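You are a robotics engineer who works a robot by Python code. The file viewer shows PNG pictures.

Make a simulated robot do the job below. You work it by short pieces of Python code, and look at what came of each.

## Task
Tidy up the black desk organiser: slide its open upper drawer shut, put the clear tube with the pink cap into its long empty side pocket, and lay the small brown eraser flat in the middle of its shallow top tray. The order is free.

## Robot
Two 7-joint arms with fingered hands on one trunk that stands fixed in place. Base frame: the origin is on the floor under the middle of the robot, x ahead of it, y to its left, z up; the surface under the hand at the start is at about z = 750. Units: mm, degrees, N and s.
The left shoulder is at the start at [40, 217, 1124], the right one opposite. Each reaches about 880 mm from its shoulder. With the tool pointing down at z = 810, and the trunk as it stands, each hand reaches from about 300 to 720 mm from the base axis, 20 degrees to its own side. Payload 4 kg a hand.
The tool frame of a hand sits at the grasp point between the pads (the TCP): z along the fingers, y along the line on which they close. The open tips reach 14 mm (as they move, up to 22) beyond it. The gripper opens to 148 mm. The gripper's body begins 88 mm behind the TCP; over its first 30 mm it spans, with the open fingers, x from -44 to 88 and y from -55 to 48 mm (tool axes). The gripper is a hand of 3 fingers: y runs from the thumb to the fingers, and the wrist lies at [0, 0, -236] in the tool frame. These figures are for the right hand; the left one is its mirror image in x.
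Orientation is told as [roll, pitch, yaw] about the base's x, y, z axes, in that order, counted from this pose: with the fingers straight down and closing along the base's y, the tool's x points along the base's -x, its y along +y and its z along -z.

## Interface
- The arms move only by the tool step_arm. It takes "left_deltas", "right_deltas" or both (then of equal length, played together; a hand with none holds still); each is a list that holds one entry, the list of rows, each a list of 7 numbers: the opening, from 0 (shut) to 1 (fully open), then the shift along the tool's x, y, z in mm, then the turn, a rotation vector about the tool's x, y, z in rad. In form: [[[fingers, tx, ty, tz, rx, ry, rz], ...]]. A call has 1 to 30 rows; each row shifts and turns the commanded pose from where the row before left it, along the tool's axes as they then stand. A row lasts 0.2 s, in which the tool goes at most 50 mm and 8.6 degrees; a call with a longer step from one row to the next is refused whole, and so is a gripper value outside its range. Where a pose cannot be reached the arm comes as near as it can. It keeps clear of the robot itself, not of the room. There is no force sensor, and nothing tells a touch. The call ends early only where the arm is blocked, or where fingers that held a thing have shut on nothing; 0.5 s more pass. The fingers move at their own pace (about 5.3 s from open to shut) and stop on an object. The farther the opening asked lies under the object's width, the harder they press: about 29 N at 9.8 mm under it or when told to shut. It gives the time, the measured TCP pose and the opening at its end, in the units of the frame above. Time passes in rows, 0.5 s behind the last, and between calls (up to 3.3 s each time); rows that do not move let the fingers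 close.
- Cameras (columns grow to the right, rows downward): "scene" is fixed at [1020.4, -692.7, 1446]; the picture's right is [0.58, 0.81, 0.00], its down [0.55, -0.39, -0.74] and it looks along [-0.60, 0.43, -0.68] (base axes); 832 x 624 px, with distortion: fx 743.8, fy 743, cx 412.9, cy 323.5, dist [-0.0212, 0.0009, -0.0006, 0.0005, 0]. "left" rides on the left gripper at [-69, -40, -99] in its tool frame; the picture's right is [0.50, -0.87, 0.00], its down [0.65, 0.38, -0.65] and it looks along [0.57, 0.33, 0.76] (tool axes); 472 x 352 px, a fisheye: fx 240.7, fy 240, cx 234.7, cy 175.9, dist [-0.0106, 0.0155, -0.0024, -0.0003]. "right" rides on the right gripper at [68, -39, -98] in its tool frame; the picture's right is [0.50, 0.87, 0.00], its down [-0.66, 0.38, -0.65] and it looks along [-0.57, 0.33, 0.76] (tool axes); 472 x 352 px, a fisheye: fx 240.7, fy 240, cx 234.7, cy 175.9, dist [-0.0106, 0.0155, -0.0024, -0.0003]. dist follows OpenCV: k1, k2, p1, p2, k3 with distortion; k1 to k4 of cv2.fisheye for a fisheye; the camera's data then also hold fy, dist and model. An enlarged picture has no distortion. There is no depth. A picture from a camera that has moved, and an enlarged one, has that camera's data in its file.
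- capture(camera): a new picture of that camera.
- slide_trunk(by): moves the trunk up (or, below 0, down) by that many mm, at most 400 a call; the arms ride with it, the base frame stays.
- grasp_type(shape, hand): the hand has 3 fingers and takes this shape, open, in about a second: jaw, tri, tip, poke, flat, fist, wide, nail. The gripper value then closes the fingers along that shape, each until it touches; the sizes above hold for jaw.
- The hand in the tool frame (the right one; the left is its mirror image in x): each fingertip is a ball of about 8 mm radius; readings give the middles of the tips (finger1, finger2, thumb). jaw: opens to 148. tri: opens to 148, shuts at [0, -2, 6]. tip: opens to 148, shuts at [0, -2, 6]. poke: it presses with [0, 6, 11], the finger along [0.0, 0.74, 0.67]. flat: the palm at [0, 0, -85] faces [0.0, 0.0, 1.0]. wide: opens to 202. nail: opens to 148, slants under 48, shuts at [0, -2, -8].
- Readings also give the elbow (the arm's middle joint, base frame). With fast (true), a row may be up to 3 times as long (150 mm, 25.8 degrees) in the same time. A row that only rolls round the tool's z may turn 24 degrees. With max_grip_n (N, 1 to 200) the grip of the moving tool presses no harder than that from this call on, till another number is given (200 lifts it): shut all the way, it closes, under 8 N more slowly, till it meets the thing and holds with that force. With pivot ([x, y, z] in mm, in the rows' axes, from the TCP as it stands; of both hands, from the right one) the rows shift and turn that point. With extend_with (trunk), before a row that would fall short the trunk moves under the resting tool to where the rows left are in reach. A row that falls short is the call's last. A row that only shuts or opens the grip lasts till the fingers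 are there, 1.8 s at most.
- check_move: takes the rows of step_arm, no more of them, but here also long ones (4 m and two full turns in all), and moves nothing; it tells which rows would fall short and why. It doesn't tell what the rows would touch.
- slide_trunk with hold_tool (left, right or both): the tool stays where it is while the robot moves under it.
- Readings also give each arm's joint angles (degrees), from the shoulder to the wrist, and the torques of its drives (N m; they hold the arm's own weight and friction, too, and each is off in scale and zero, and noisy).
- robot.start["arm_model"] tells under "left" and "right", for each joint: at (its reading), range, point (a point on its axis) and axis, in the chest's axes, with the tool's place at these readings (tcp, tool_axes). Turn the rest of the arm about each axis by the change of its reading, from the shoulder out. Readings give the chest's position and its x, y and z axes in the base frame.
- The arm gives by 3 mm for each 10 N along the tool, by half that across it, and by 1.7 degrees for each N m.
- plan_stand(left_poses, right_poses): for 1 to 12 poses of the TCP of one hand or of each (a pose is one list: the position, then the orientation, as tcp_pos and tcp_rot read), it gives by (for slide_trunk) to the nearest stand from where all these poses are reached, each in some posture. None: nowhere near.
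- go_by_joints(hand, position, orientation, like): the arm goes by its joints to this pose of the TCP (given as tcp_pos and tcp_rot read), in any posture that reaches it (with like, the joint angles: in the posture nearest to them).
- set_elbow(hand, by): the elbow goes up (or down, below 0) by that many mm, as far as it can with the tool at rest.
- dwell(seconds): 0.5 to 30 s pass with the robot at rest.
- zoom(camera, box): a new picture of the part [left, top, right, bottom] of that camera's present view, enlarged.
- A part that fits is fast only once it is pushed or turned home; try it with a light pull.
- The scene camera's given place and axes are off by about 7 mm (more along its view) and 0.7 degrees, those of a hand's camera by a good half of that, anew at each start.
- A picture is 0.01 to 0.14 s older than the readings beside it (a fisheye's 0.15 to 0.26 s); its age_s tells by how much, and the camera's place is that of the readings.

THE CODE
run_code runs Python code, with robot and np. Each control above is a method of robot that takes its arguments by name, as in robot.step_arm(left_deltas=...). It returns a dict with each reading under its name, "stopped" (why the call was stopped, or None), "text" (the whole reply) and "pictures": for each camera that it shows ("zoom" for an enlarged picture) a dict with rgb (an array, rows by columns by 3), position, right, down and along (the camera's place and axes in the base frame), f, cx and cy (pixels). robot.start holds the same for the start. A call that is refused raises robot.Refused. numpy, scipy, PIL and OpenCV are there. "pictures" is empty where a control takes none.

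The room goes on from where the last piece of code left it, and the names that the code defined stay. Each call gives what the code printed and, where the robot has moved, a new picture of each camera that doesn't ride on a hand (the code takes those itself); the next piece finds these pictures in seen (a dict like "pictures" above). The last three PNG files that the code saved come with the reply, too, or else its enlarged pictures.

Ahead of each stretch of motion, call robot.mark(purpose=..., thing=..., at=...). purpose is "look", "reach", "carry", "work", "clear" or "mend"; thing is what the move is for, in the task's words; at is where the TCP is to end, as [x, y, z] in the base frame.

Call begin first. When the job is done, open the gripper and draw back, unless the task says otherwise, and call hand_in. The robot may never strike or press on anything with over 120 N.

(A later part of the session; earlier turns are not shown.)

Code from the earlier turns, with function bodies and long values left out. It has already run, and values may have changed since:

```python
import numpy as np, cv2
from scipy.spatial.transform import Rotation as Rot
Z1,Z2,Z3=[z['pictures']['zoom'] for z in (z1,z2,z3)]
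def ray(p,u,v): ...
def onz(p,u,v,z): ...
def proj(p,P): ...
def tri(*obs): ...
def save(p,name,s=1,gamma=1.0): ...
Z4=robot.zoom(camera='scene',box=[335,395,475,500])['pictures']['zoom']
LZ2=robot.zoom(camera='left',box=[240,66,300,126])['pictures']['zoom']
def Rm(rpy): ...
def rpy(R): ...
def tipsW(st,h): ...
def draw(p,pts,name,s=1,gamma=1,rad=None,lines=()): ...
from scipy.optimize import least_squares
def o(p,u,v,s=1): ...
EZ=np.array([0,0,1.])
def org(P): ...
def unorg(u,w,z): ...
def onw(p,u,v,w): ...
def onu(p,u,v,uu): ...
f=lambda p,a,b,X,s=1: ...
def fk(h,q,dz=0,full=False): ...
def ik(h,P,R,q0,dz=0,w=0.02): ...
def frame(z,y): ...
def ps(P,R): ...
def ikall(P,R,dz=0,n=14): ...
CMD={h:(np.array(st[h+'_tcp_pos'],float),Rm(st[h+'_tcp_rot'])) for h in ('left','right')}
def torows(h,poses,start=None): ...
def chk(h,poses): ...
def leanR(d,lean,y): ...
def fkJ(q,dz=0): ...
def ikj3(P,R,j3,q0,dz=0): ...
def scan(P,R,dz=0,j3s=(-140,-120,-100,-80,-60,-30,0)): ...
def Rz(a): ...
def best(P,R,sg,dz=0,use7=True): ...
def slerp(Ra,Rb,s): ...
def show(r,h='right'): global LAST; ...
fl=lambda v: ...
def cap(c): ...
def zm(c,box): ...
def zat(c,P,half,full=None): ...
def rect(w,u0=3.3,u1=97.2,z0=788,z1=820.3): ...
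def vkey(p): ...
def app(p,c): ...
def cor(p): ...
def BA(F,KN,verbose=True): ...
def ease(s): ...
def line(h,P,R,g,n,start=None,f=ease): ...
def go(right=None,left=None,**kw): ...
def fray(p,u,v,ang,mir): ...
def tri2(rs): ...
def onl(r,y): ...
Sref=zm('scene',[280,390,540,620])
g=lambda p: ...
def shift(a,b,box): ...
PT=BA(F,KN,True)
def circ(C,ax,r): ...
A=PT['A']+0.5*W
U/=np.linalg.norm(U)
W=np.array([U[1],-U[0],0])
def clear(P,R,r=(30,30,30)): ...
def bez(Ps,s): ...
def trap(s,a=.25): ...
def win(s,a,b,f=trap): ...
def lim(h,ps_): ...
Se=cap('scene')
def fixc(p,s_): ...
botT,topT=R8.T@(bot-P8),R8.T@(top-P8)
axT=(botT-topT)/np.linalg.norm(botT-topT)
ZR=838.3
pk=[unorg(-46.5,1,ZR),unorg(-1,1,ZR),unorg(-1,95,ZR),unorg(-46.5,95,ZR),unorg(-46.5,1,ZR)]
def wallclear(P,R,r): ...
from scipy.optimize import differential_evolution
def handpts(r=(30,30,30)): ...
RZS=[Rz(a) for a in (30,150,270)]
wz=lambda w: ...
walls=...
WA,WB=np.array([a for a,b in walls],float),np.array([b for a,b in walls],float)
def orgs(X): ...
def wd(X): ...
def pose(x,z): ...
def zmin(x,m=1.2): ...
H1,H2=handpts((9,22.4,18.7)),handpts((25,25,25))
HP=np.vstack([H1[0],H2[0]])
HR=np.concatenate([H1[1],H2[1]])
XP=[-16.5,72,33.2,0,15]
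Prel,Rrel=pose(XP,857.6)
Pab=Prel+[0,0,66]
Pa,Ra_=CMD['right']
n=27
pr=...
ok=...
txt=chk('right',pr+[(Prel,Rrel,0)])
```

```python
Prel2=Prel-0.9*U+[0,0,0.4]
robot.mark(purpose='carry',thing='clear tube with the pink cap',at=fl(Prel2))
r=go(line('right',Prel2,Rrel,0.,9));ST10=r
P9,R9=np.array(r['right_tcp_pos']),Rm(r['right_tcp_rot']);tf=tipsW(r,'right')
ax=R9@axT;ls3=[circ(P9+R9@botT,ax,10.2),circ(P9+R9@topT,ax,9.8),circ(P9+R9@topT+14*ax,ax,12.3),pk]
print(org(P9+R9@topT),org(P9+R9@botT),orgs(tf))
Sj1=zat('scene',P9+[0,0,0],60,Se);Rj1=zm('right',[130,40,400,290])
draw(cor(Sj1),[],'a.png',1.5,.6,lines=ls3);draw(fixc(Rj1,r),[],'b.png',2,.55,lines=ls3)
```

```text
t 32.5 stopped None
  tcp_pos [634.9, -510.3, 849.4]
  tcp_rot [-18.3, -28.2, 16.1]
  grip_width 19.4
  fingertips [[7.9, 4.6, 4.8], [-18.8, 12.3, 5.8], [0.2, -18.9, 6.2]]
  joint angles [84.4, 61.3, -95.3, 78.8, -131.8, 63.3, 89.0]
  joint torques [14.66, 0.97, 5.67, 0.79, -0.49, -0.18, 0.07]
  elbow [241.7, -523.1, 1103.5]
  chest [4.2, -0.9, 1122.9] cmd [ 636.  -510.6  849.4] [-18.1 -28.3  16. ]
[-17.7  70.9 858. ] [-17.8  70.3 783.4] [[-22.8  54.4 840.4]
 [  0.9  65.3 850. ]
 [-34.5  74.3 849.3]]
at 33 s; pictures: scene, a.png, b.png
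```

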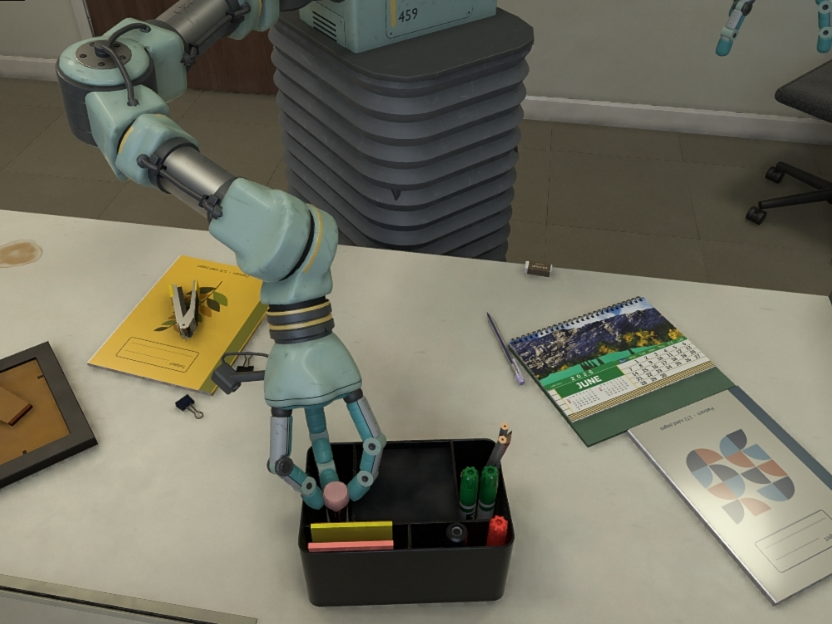

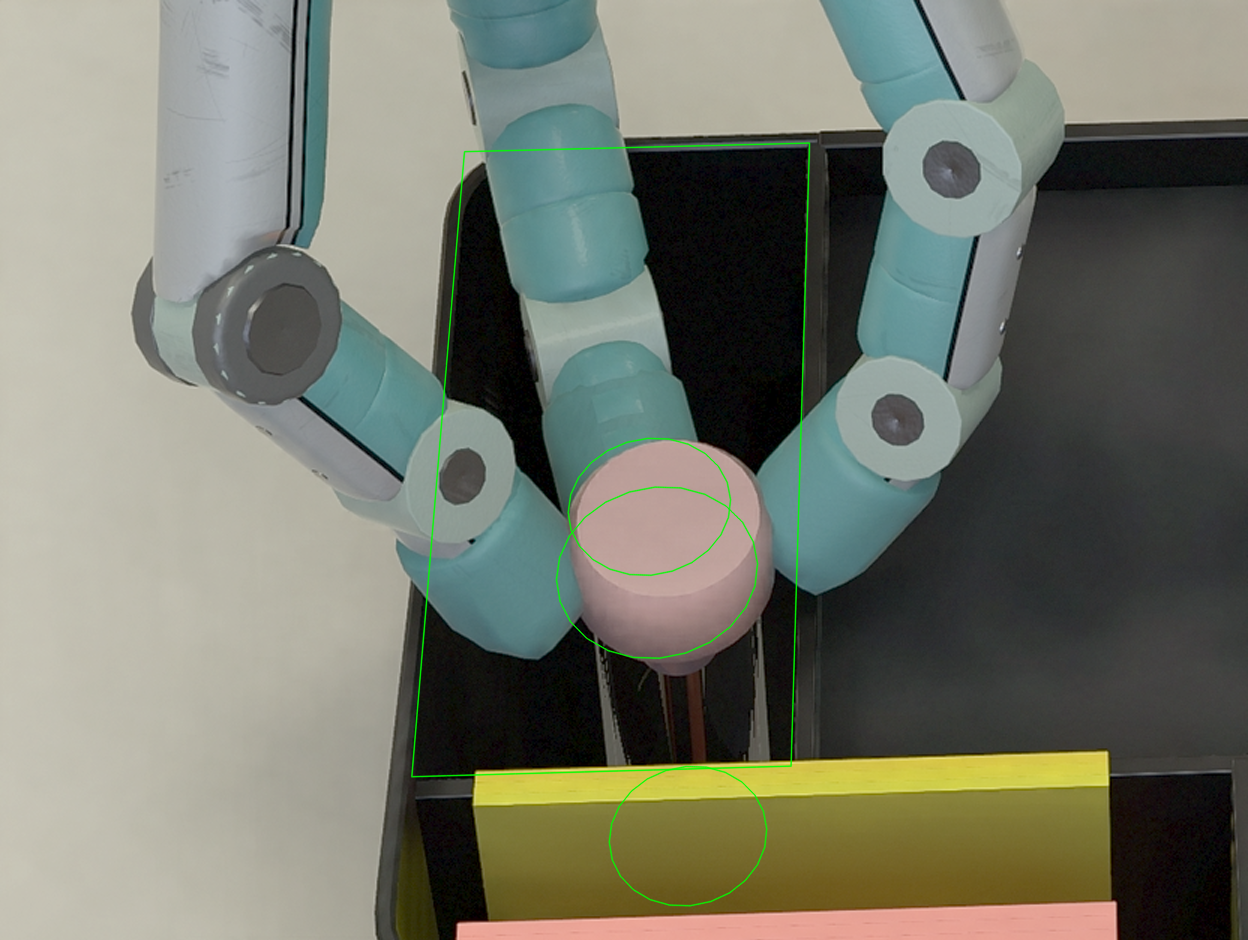

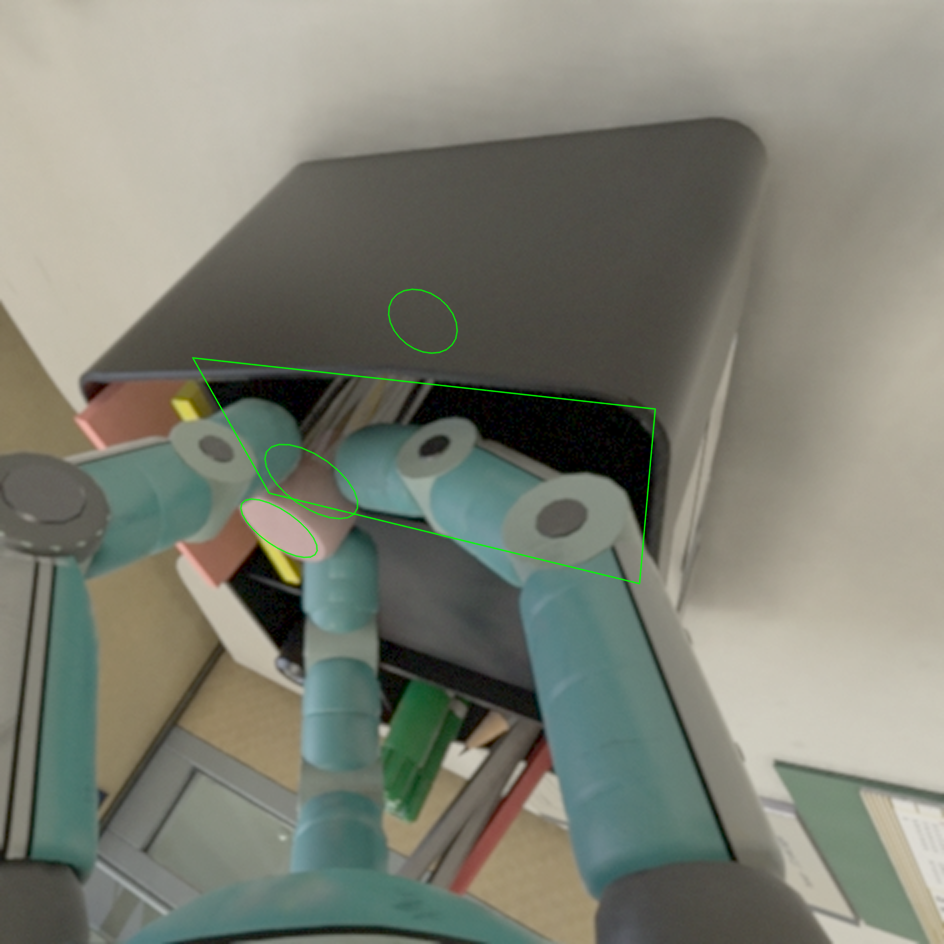

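```python
Prel3=Prel2+[0,0,-3.0]
robot.mark(purpose='carry',thing='clear tube with the pink cap',at=fl(Prel3))
r=go(line('right',Prel3,Rrel,0.,2))
robot.mark(purpose='clear',thing='clear tube with the pink cap',at=fl(Prel3))
r=go([(Prel3,Rrel,.235)]);ST11=r
tf=tipsW(r,'right');print(orgs(tf))
Sk1=zat('scene',P9,60,Se);Rk1=zm('right',[130,40,400,290])
save(Sk1,'a.png',1.5,.6);save(Rk1,'b.png',2,.55)
Sk=zm('scene',[280,390,540,620]);print(shift(Sref,Sk,(90,380,720,610)))
```

```text
t 33.3 stopped None
  tcp_pos [635.1, -510.6, 846.4]
  tcp_rot [-18.3, -28.2, 16.1]
  grip_width 19.4
  fingertips [[7.9, 4.6, 4.8], [-18.8, 12.3, 5.8], [0.2, -18.9, 6.2]]
  joint angles [84.1, 61.4, -95.3, 78.9, -131.9, 63.0, 89.3]
  joint torques [14.31, 1.58, 5.35, 0.56, -0.49, -0.31, 0.07]
  elbow [239.5, -522.9, 1101.2]
  chest [4.2, -0.9, 1122.9] cmd [ 636.  -510.6  846.4] [-18.1 -28.3  16. ]
t 35.1 stopped None
  tcp_pos [635.7, -510.7, 848.4]
  tcp_rot [-18.3, -28.0, 16.0]
  grip_width 35.8
  fingertips [[21.5, 12.0, 6.3], [-22.9, 13.4, 5.8], [-0.2, -25.8, 4.8]]
  joint angles [84.2, 61.2, -95.3, 78.6, -131.6, 63.2, 88.9]
  joint torques [13.36, 0.38, 4.15, 0.06, -0.04, 0.13, -0.03]
  elbow [242.5, -521.3, 1101.4]
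  chest [4.1, -0.7, 1122.9] cmd [ 636.  -510.6  846.4] [-18.1 -28.3  16. ]
[[-26.2  43.7 829.7]
 [  4.6  67.9 850.6]
 [-39.3  79.  851.6]]
[-5.650000095367432, -1.0299999713897705]
at 35 s; pictures: scene, a.png, b.png
```

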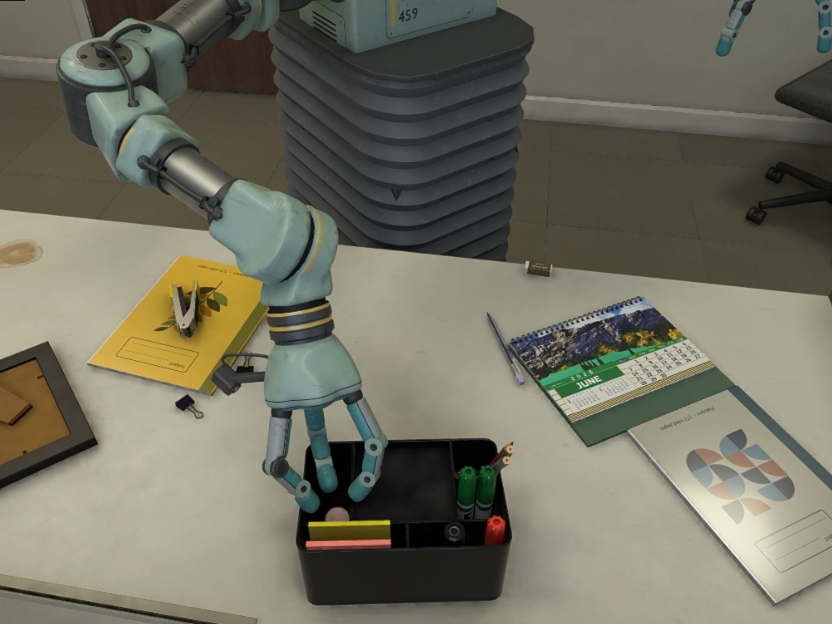

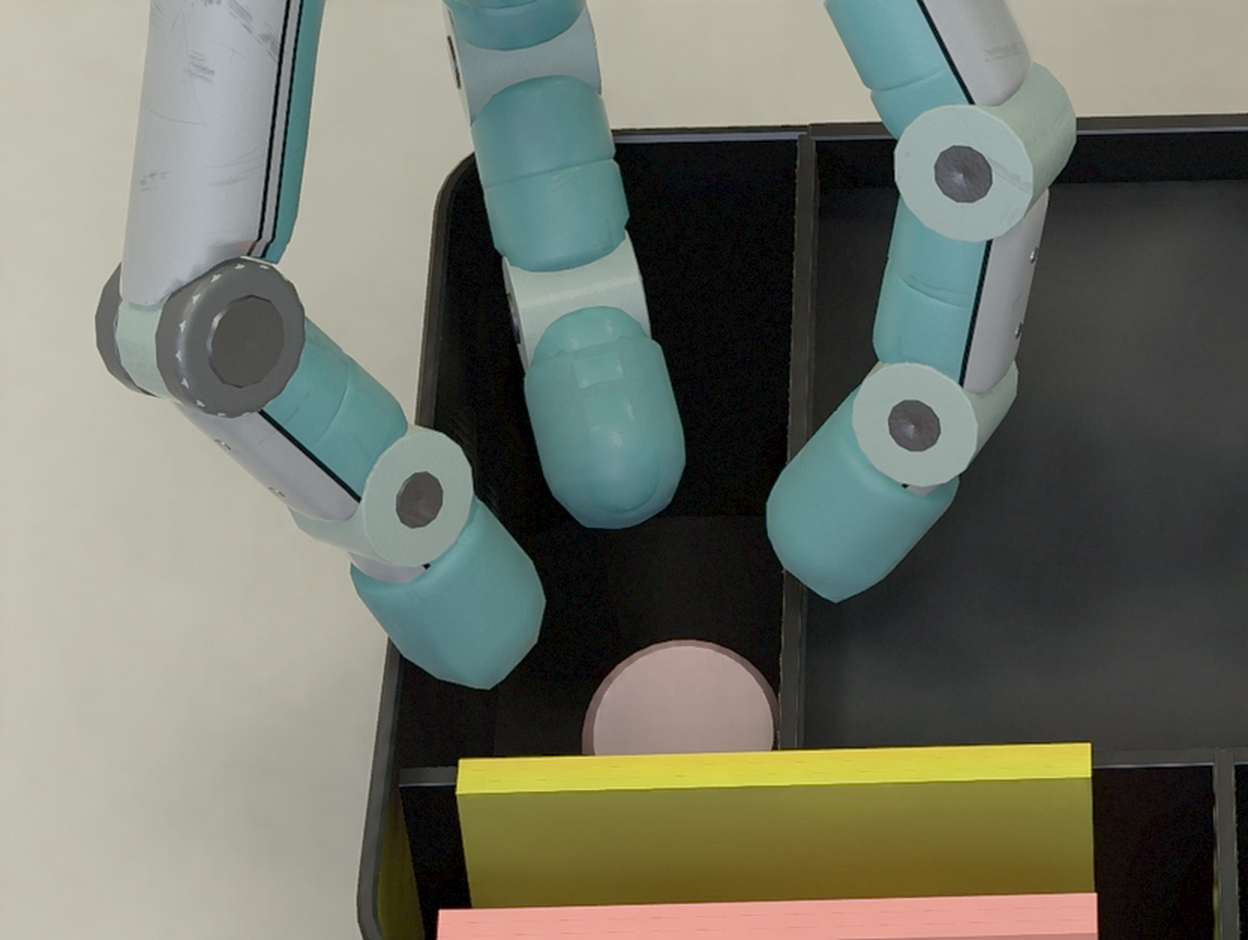

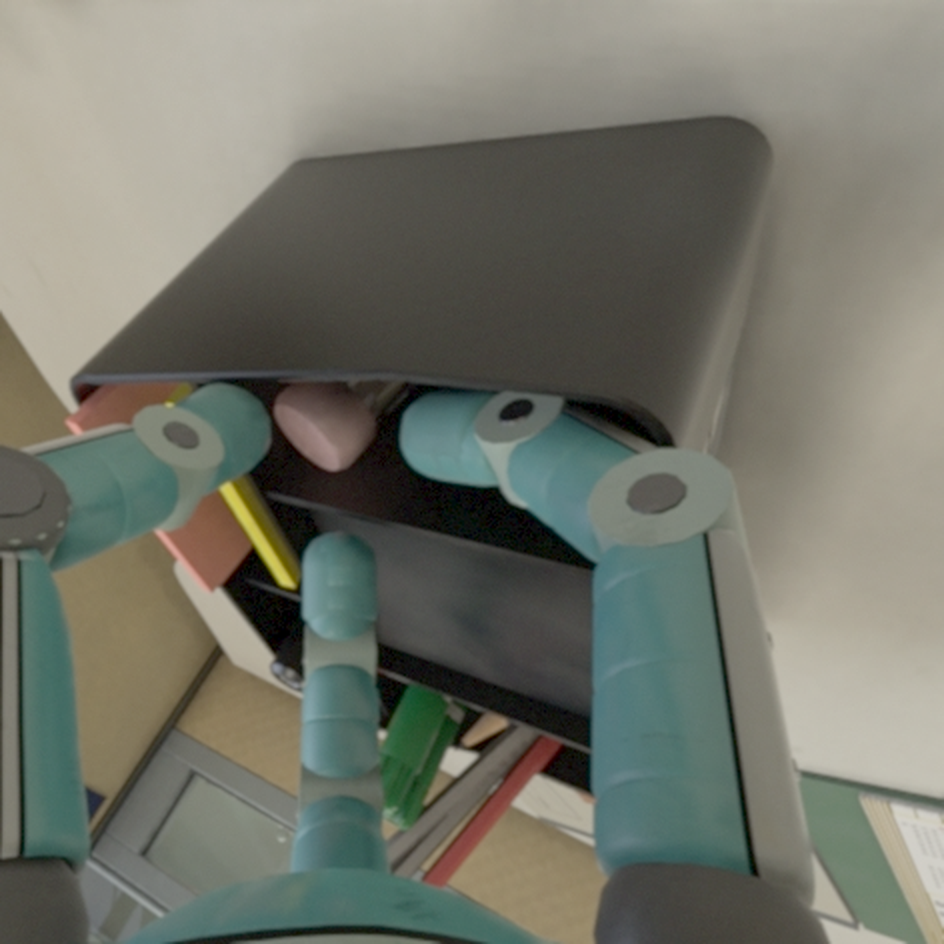

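```python
EL=(PT['e2']+PT['e3']-PT['e1']-PT['e4'])*[1,1,0];EL/=np.linalg.norm(EL);EN=np.array([EL[1],-EL[0],0])
cl=cor(LZ2);ends=np.array([onz(cl,u/2,v/2,758.8) for u,v in ((634,508),(573,633),(335,397),(281,530))])
EC=ends.mean(0);print(EC,(ends-EC)@EL,(ends-EC)@EN,[round(float((PT[k]-EC)@EN),1) for k in ('e1','e2','e3','e4')],np.degrees(np.arctan2(EL[1],EL[0])))
RE=leanR(EN,1.0,-EN)
PE=EC-5.3*EN;PE[2]=764.6
PEpre=PE+[0,0,32]
Pa,Ra_=CMD['right']
up=[(Pa+[0,0,z],Ra_,.235) for z in (5,16,32)]
Pb=up[-1][0];n=19
def tr2(s,a=.3):
    v=1/(1-a/2-.06)
    return (v*(s*.5+s*s/.96) if s<.24 else v*(s-.06)) if s<1-a else 1-v*(1-s)**2/(2*a)
pr=up+[(bez([Pb,Pb+[0,0,95],PEpre+[35,-80,130],PEpre],tr2(i/n)),slerp(Ra_,RE,win(i/n,.05,.92)),.32) for i in range(1,n+1)]
print(lim('right',pr));Hh=handpts((26,26,26));Hg=handpts((32,32,32));ok=True
for i,p in enumerate(pr[:12]):
    H=Hh if i<3 else Hg;c=(wd(p[0]+H[0]@p[1].T)-H[1]).min();pe=clear(p[0],p[1])['pens'];print(p[0],round(c,1),pe);ok&=(i<2 or c>4) and pe>30
txt=chk('right',pr+[(PE,RE,.32)]);print(txt)
if ok and txt.startswith('every') and lim('right',pr)[1]<50:
    robot.mark(purpose='reach',thing='small brown eraser',at=fl(PE))
    r=go(pr);ST12=r;tf=tipsW(r,'right');print(tf)
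    Sl1=zat('scene',PE+[0,0,15],50,Se);Rl1=zm('right',[150,50,320,220])
    le=[[PT[k] for k in ('e1','e2','e3','e4','e1')]]
    draw(cor(Sl1),tf,'a.png',1.5,rad=8,lines=le);draw(fixc(Rl1,r),tf,'b.png',2,rad=8,lines=le)
    Sl=zm('scene',[280,390,540,620]);save(Sl,'c.png',1.3,.7);print(shift(Sref,Sl,(90,380,720,610)))
```

```text
[423.1 -29.6 758.8] [-19.7 -19.8  19.9  19.7] [ 8.2 -8.5  8.6 -8.3] [8.7, 9.0, -9.3, -9.0] 40.87683364493412
(22, np.float64(49.9), np.float64(3.5))
[ 636.  -510.6  851.4] 0.1 70.1
[ 636.  -510.6  862.4] 7.5 71.5
[ 636.  -510.6  878.4] 19.2 74.8
[ 635.3 -509.   888.4] 24.6 77.4
[ 632.6 -503.   898.8] 35.3 79.3
[ 627.2 -490.9  908.9] 42.3 80.8
[ 618.3 -471.1  917.8] 49.5 81.4
[ 605.6 -442.7  924.6] 61.7 83.5
[ 590.1 -408.   928.1] 82.1 91.5
[ 572.6 -368.8  928.3] 92.3 110.8
[ 553.7 -326.5  925.4] 110.8 133.3
[ 533.9 -282.2  919.4] 137.1 159.4
every row is in reach
right fingertips at the last pose, as now bent (base frame): [[396.0, -31.0, 758.0], [428.0, -2.0, 758.0], [436.0, -45.0, 759.0]]
t 40.6 stopped None
  tcp_pos [418.8, -26.2, 795.1]
  tcp_rot [-1.1, 0.0, 40.8]
  grip_width 48.7
  fingertips [[28.6, 15.7, 6.3], [-28.2, 15.9, 5.6], [0.0, -32.1, 6.2]]
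  joint angles [84.9, 17.5, -100.6, 109.3, -129.3, 97.2, 112.8]
  joint torques [17.31, -0.59, 5.36, 0.99, -0.03, 0.23, -0.01]
  elbow [394.0, -297.1, 1087.0]
  chest [4.9, 1.5, 1122.1] cmd [419.7 -25.6 796.6] [-1.   0.  40.9]
[[387.  -33.1 788.5]
 [429.8   4.2 789.2]
 [439.8 -50.6 789.5]]
[-7.070000171661377, -2.859999895095825]
at 41 s; pictures: scene, a.png, b.png, c.png
```

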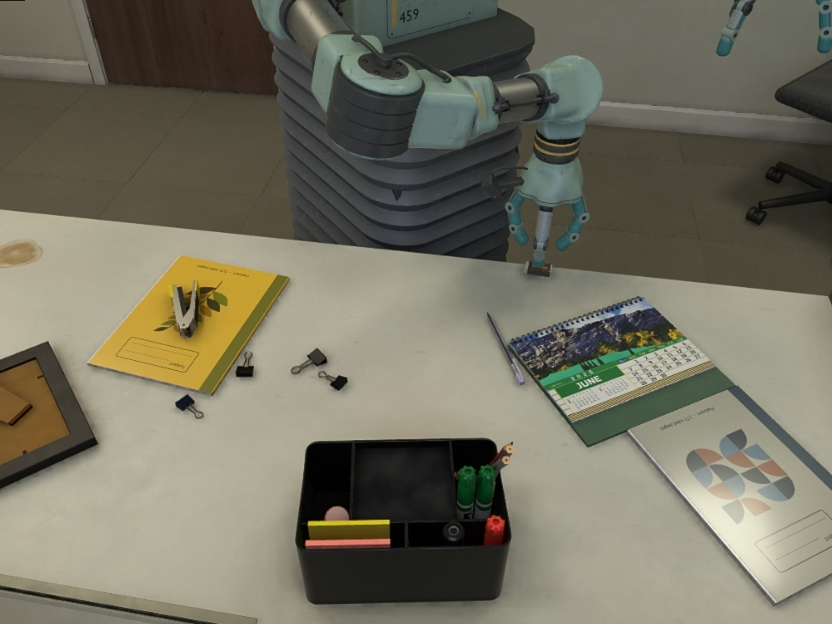

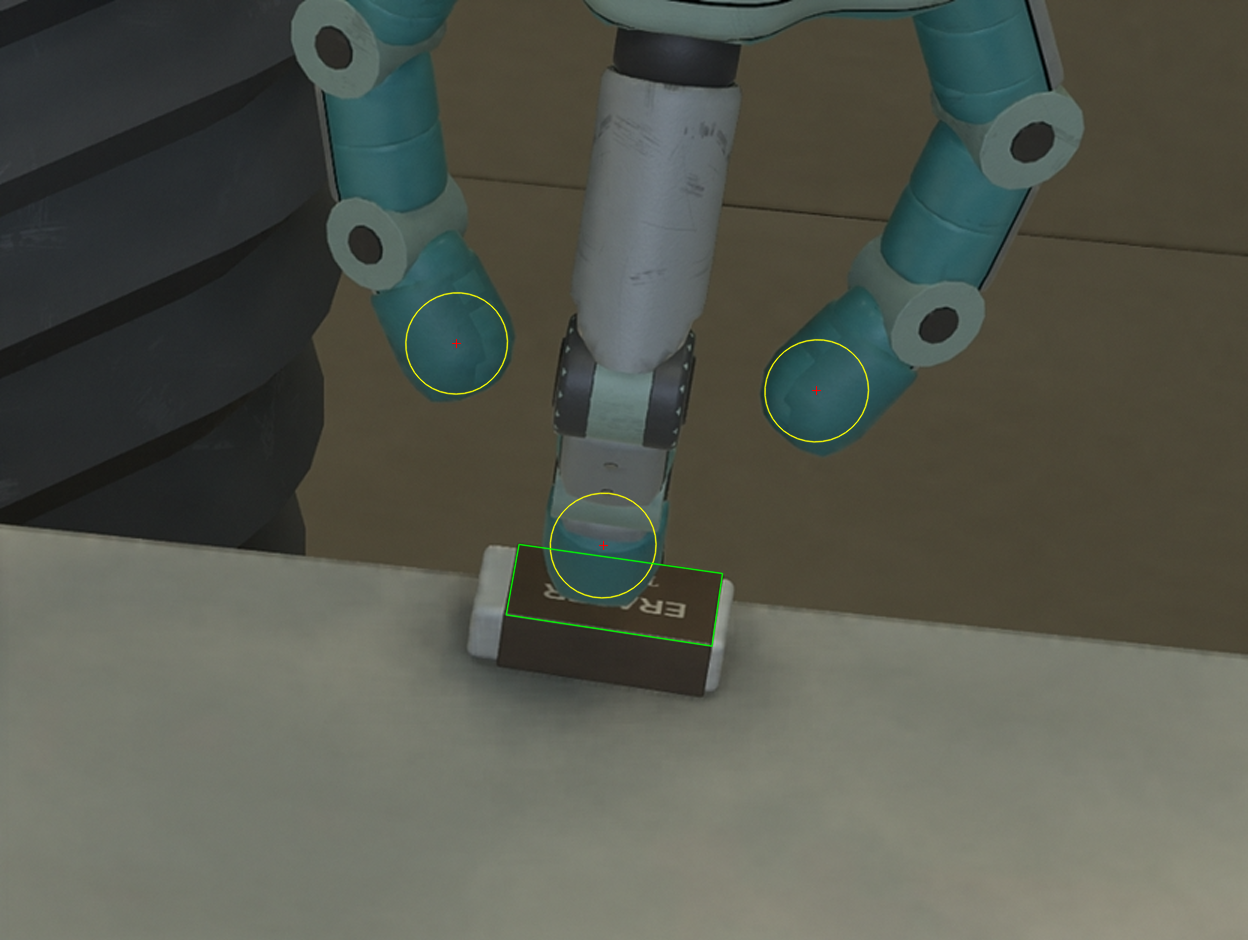

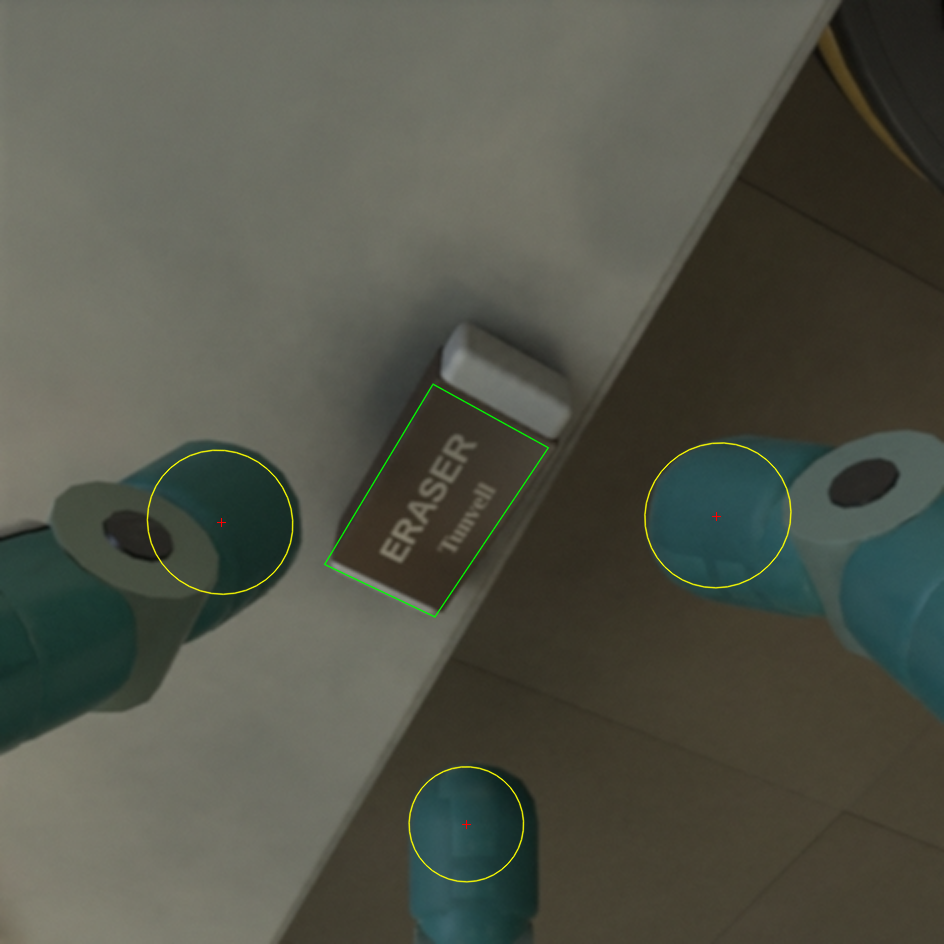

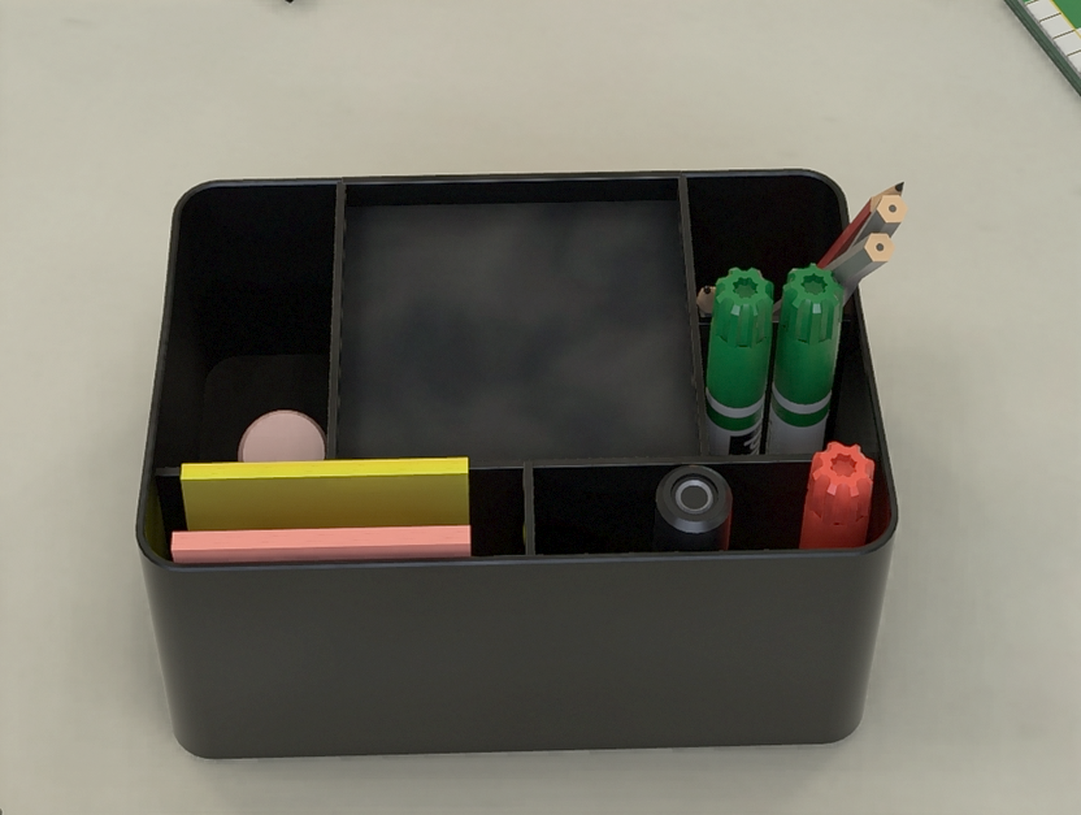

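```python
cl=fixc(Rl1,ST12)
for k,(u,v),(a,b) in (('e4',(559,442),(326,216)),('e3',(443,610),(508,241)),('e2',(333,559),(499,305))): print(k,tri((cl,u/2,v/2),(cor(Z3),a,b)),PT[k])
PE2=PE+[0,0,.4]
robot.mark(purpose='reach',thing='small brown eraser',at=fl(PE2))
r=go(line('right',PE2,RE,.29,6)+[(PE2,RE,.29)]+[(PE2,RE,0.)]*2,max_grip_n=7);ST13=r
tf=tipsW(r,'right');print(tf,np.linalg.norm(np.array(r['right_fingertips'])[:,:2],axis=1))
Sm1=zat('scene',PE+[0,0,15],50,Se);Rm1=zm('right',[150,70,320,240])
draw(cor(Sm1),tf,'a.png',1.5,rad=8,lines=le);draw(fixc(Rm1,r),tf,'b.png',2,rad=8,lines=le)
```

```text
e4 (array([404.4, -31.7, 758.4]), [0.3, 0.3]) [405.8 -32.6 759.9]
e3 (array([429.1, -10.2, 758.5]), [0.5, 0.5]) [430.2 -11.1 759.9]
e2 (array([441.4, -24. , 758.2]), [0.4, 0.4]) [442.4 -24.8 759.4]
t 43.5 stopped None
  tcp_pos [419.4, -26.3, 765.9]
  tcp_rot [-1.1, 0.0, 40.8]
  grip_width 25.7
  fingertips [[16.2, 11.7, 4.2], [-13.6, 9.3, 3.4], [0.5, -19.6, 6.8]]
  joint angles [81.7, 17.1, -102.3, 107.3, -131.9, 95.0, 113.0]
  joint torques [16.76, -1.23, 4.86, 1.52, -0.23, 0.07, 0.04]
  elbow [395.0, -295.7, 1063.2]
  chest [4.9, 1.6, 1122.1] cmd [419.7 -25.6 765. ] [-1.   0.  40.9]
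[[399.5 -28.1 761.5]
 [423.7 -10.4 762.3]
 [431.9 -41.6 759.5]] [20.  16.5 19.6]
at 44 s; pictures: scene, a.png, b.png
```

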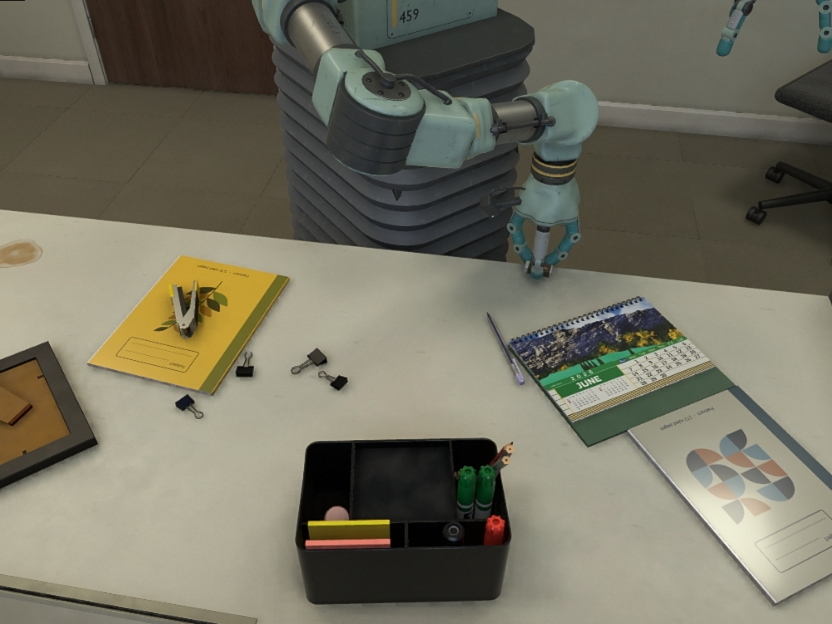

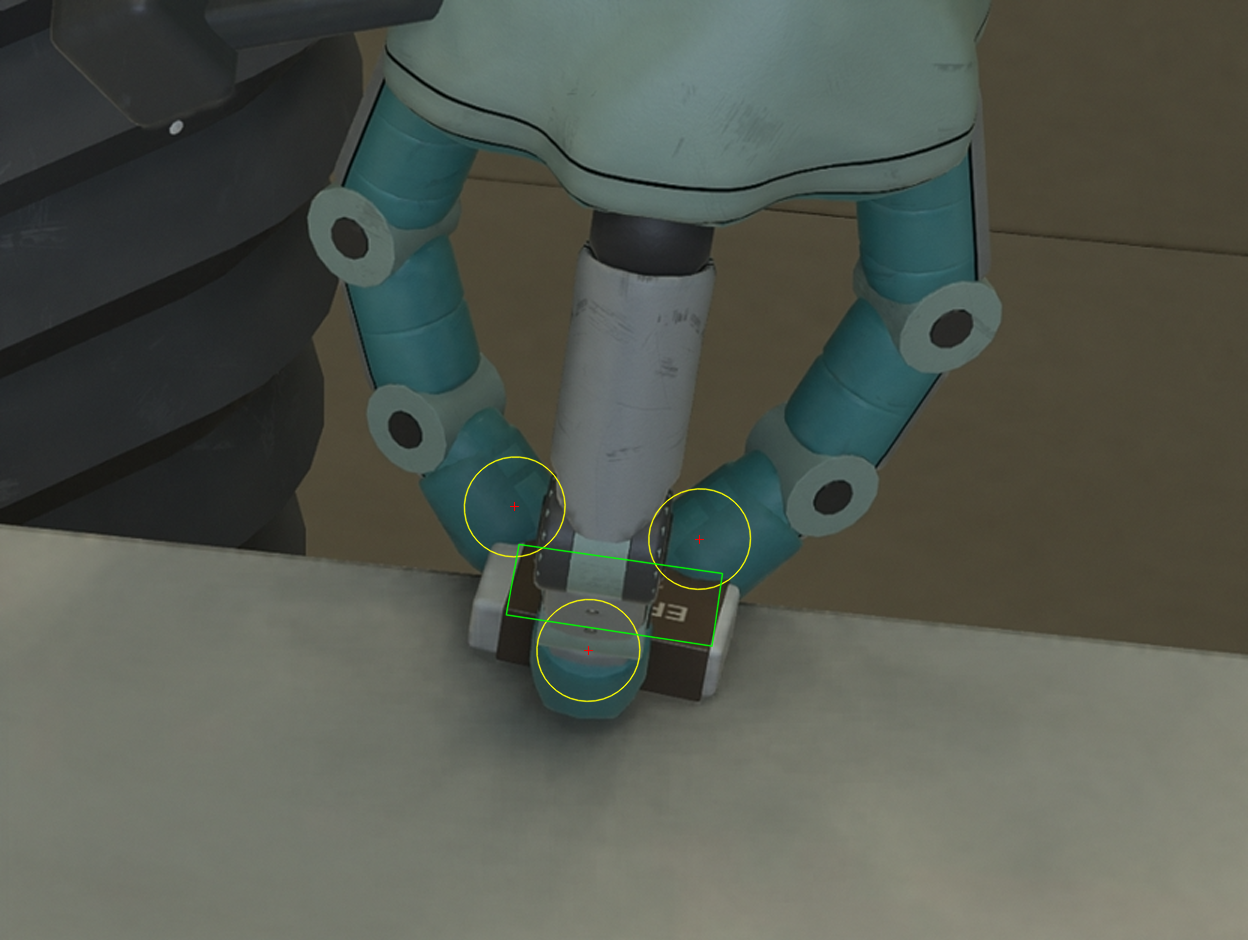

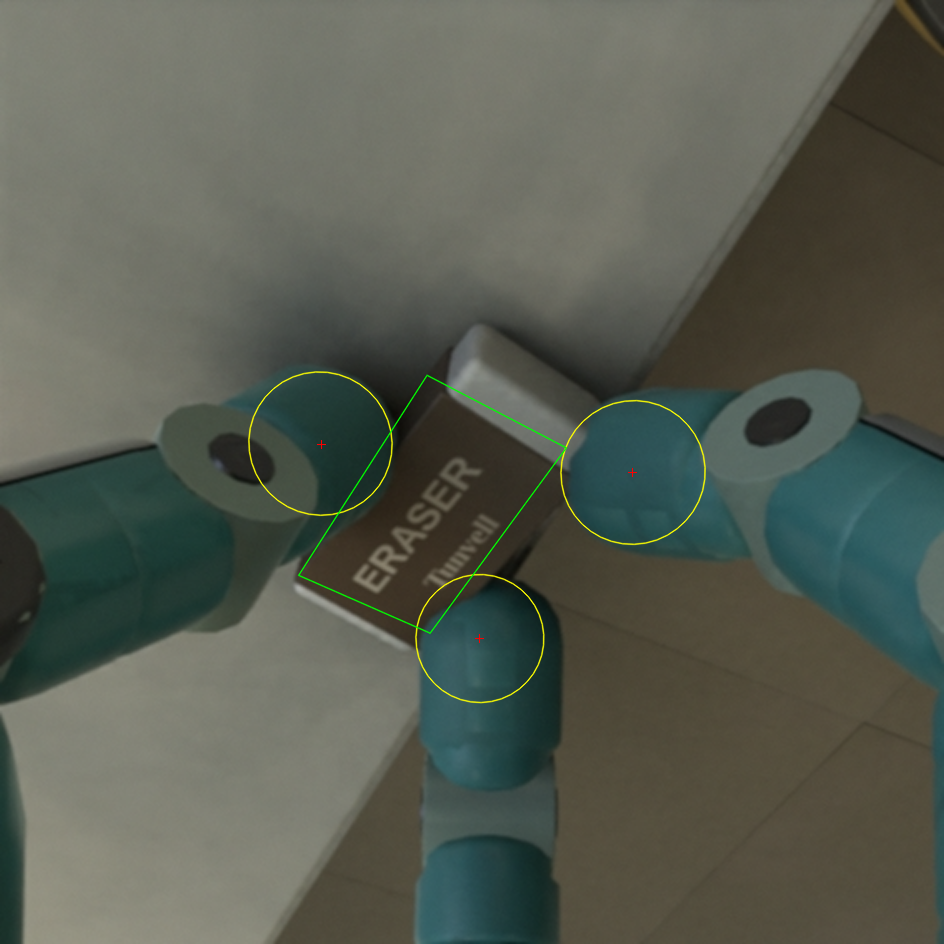

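```python
robot.mark(purpose='carry',thing='small brown eraser',at=fl(unorg(47,42,842)))
Pa=CMD['right'][0]
pr=[(Pa+EN*a+[0,0,z],RE,0.) for a,z in ((0,2),(1,6),(4,12),(9,18),(12,21))]
r=go(pr);ST14=r
tf=tipsW(r,'right');print(tf)
Sn1=zat('scene',PE+[0,0,15],50,Se);Rn1=zm('right',[150,70,320,240])
save(Sn1,'a.png',1.5);save(Rn1,'b.png',2)
print(shift(Rm1,Rn1,(175,220,255,300)))
Ln=zat('left',CMD['right'][0],30);save(Ln,'c.png',2)
```

```text
t 45.0 stopped None
  tcp_pos [428.1, -35.5, 786.3]
  tcp_rot [-1.1, 0.0, 40.8]
  grip_width 26.0
  fingertips [[17.1, 11.3, 4.3], [-14.0, 8.6, 3.4], [-0.1, -20.4, 6.0]]
  joint angles [84.0, 18.7, -101.2, 107.9, -129.7, 96.1, 110.9]
  joint torques [17.34, -0.27, 4.86, 1.28, -0.03, 0.09, 0.03]
  elbow [392.7, -305.2, 1081.3]
  chest [4.9, 1.5, 1122.1] cmd [427.5 -34.6 786. ] [-1.   0.  40.9]
[[407.8 -38.2 781.8]
 [433.1 -19.9 782.7]
 [441.6 -51.  780.7]]
[-3.440000057220459, -2.3499999046325684]
at 45 s; pictures: scene, a.png, b.png, c.png
```

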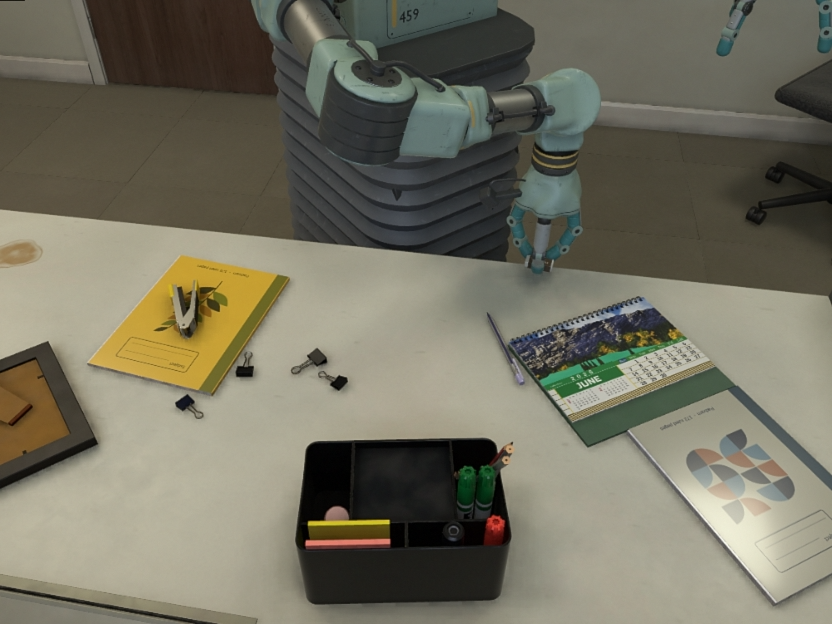

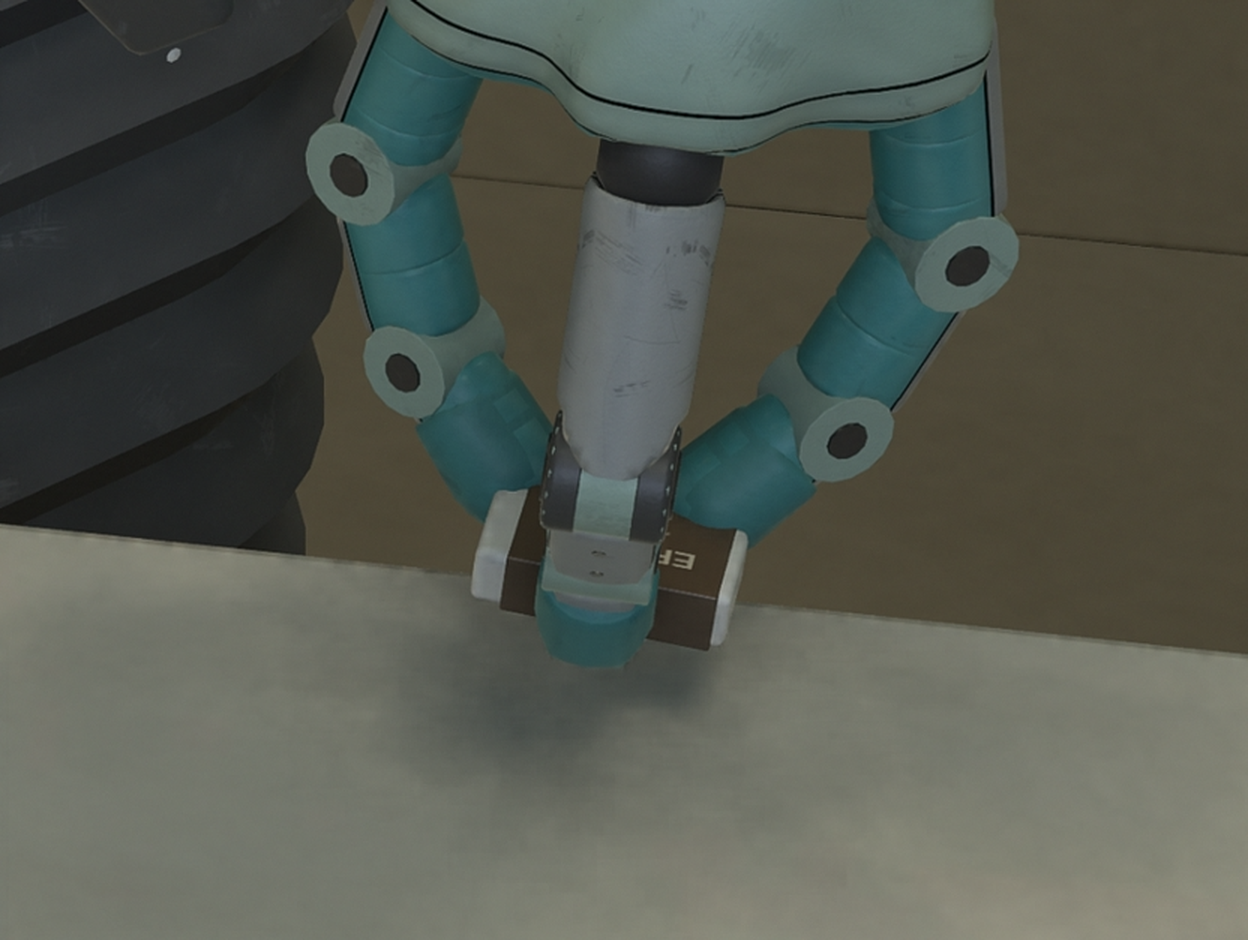

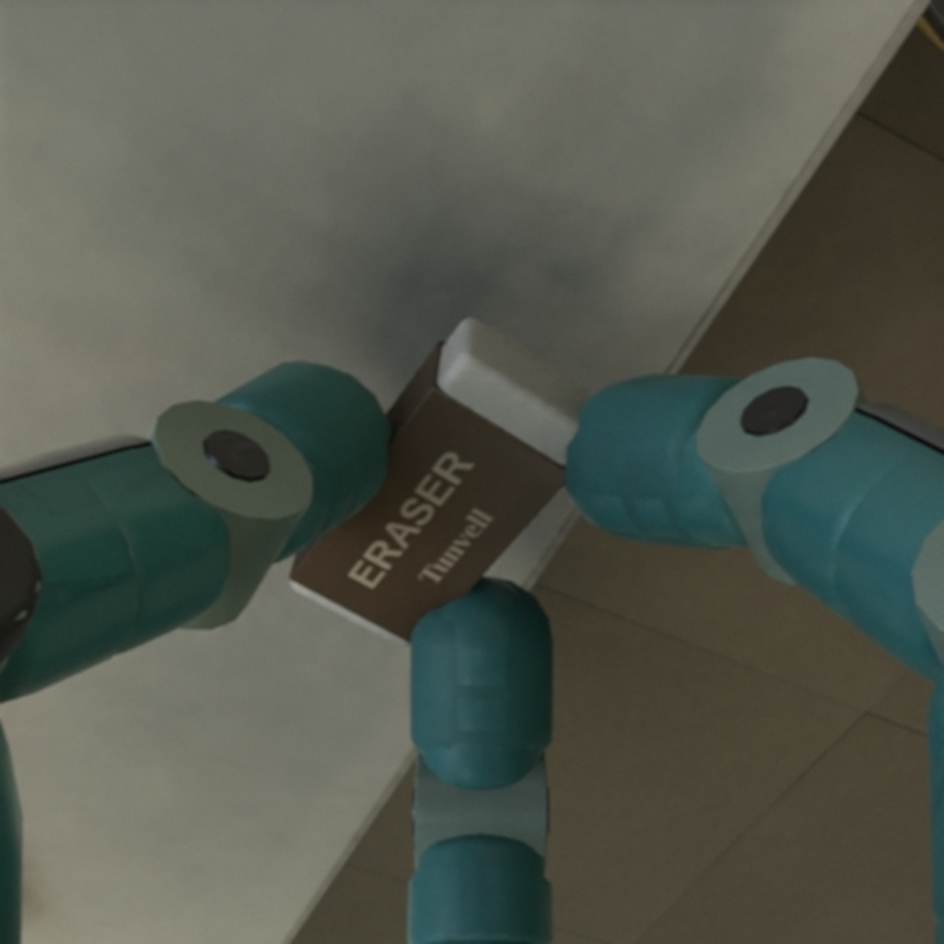

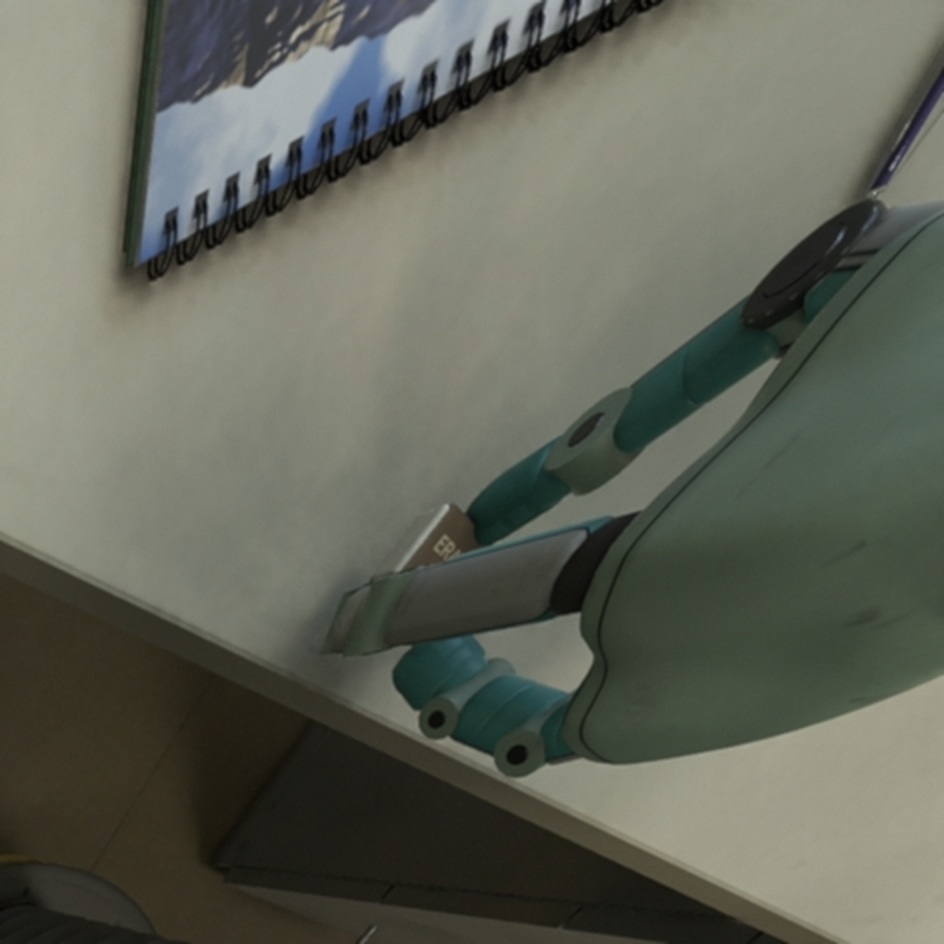

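```python
Z4b=zm('scene',[335,395,475,500]);save(Z4b,'a.png',1.3,.6)
def gg(p): return ((p['rgb']/255.)**.6*255).astype(np.uint8)
def track(a,b,u,v,hx=22,y0=-3,y1=40):
    u,v=int(u),int(v);T=cv2.cvtColor(gg(a),cv2.COLOR_RGB2GRAY)[v+y0:v+y1,u-hx:u+hx];I=cv2.cvtColor(gg(b),cv2.COLOR_RGB2GRAY)[v+y0-30:v+y1+30,u-hx-30:u+hx+30]
    m=cv2.matchTemplate(I,T,cv2.TM_CCOEFF_NORMED);_,s,_,l=cv2.minMaxLoc(m);return l[0]-30,l[1]-30,round(s,2)
for u,v in ((152/1.3,365/1.3),(900/1.3,346/1.3)):
    du,dv,s=track(Z4,Z4b,u,v);print(du,dv,s,org(onz(cor(Z4b),u+du,v+dv,838.1)))
P14,R14=np.array(ST14['right_tcp_pos']),Rm(ST14['right_tcp_rot'])
cn=fixc(Rn1,ST14);cs=cor(Sn1)
# eraser frame: x along EL, y along EN, origin top centre
ME=np.stack([EL,EN,-EZ],1)
loc={k:np.array([(PT[k]-EC)@EL,9.0 if k in('e1','e2') else -9.0,0]) for k in ('e1','e2','e3','e4')}
obs=[(cn,439/2,388/2,loc['e1']),(cn,290/2,579/2,loc['e2']),(cn,442/2,341/2,loc['e1']+[0,0,10.7]),(cs,507/1.5,558/1.5,loc['e1']),(cs,718/1.5,598/1.5,loc['e2']),(cs,736/1.5,529/1.5,loc['e3']),(cs,499/1.5,609/1.5,loc['e1']+[0,0,10.7]),(cs,708/1.5,650/1.5,loc['e2']+[0,0,10.7])]
def rs(x):
    R=Rot.from_rotvec(x[3:]).as_matrix()@ME
    return np.concatenate([np.cross(x[:3]+R@l-ray(p,u,v)[0],ray(p,u,v)[1]) for p,u,v,l in obs])
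s=least_squares(rs,np.r_[EC+[8,-9,21],0,0,0]);RE_w=Rot.from_rotvec(s.x[3:]).as_matrix()@ME
eT=R14.T@(s.x[:3]-P14);eR=R14.T@RE_w;print(np.abs(s.fun).max().round(2),s.x[:3],'in tool',eT,np.round(eR,3).tolist())
```

```text
-8 -6 0.96 [ -1.3  -1.9 838.1]
-9 -2 0.97 [ 98.7  -1.1 838.1]
1.24 [431.9 -38.4 780.2] in tool [-1.  -4.5  6.2] [[-0.997, 0.081, 0.008], [-0.081, -0.997, -0.003], [0.008, -0.004, 1.0]]
at 45 s; pictures: a.png
```

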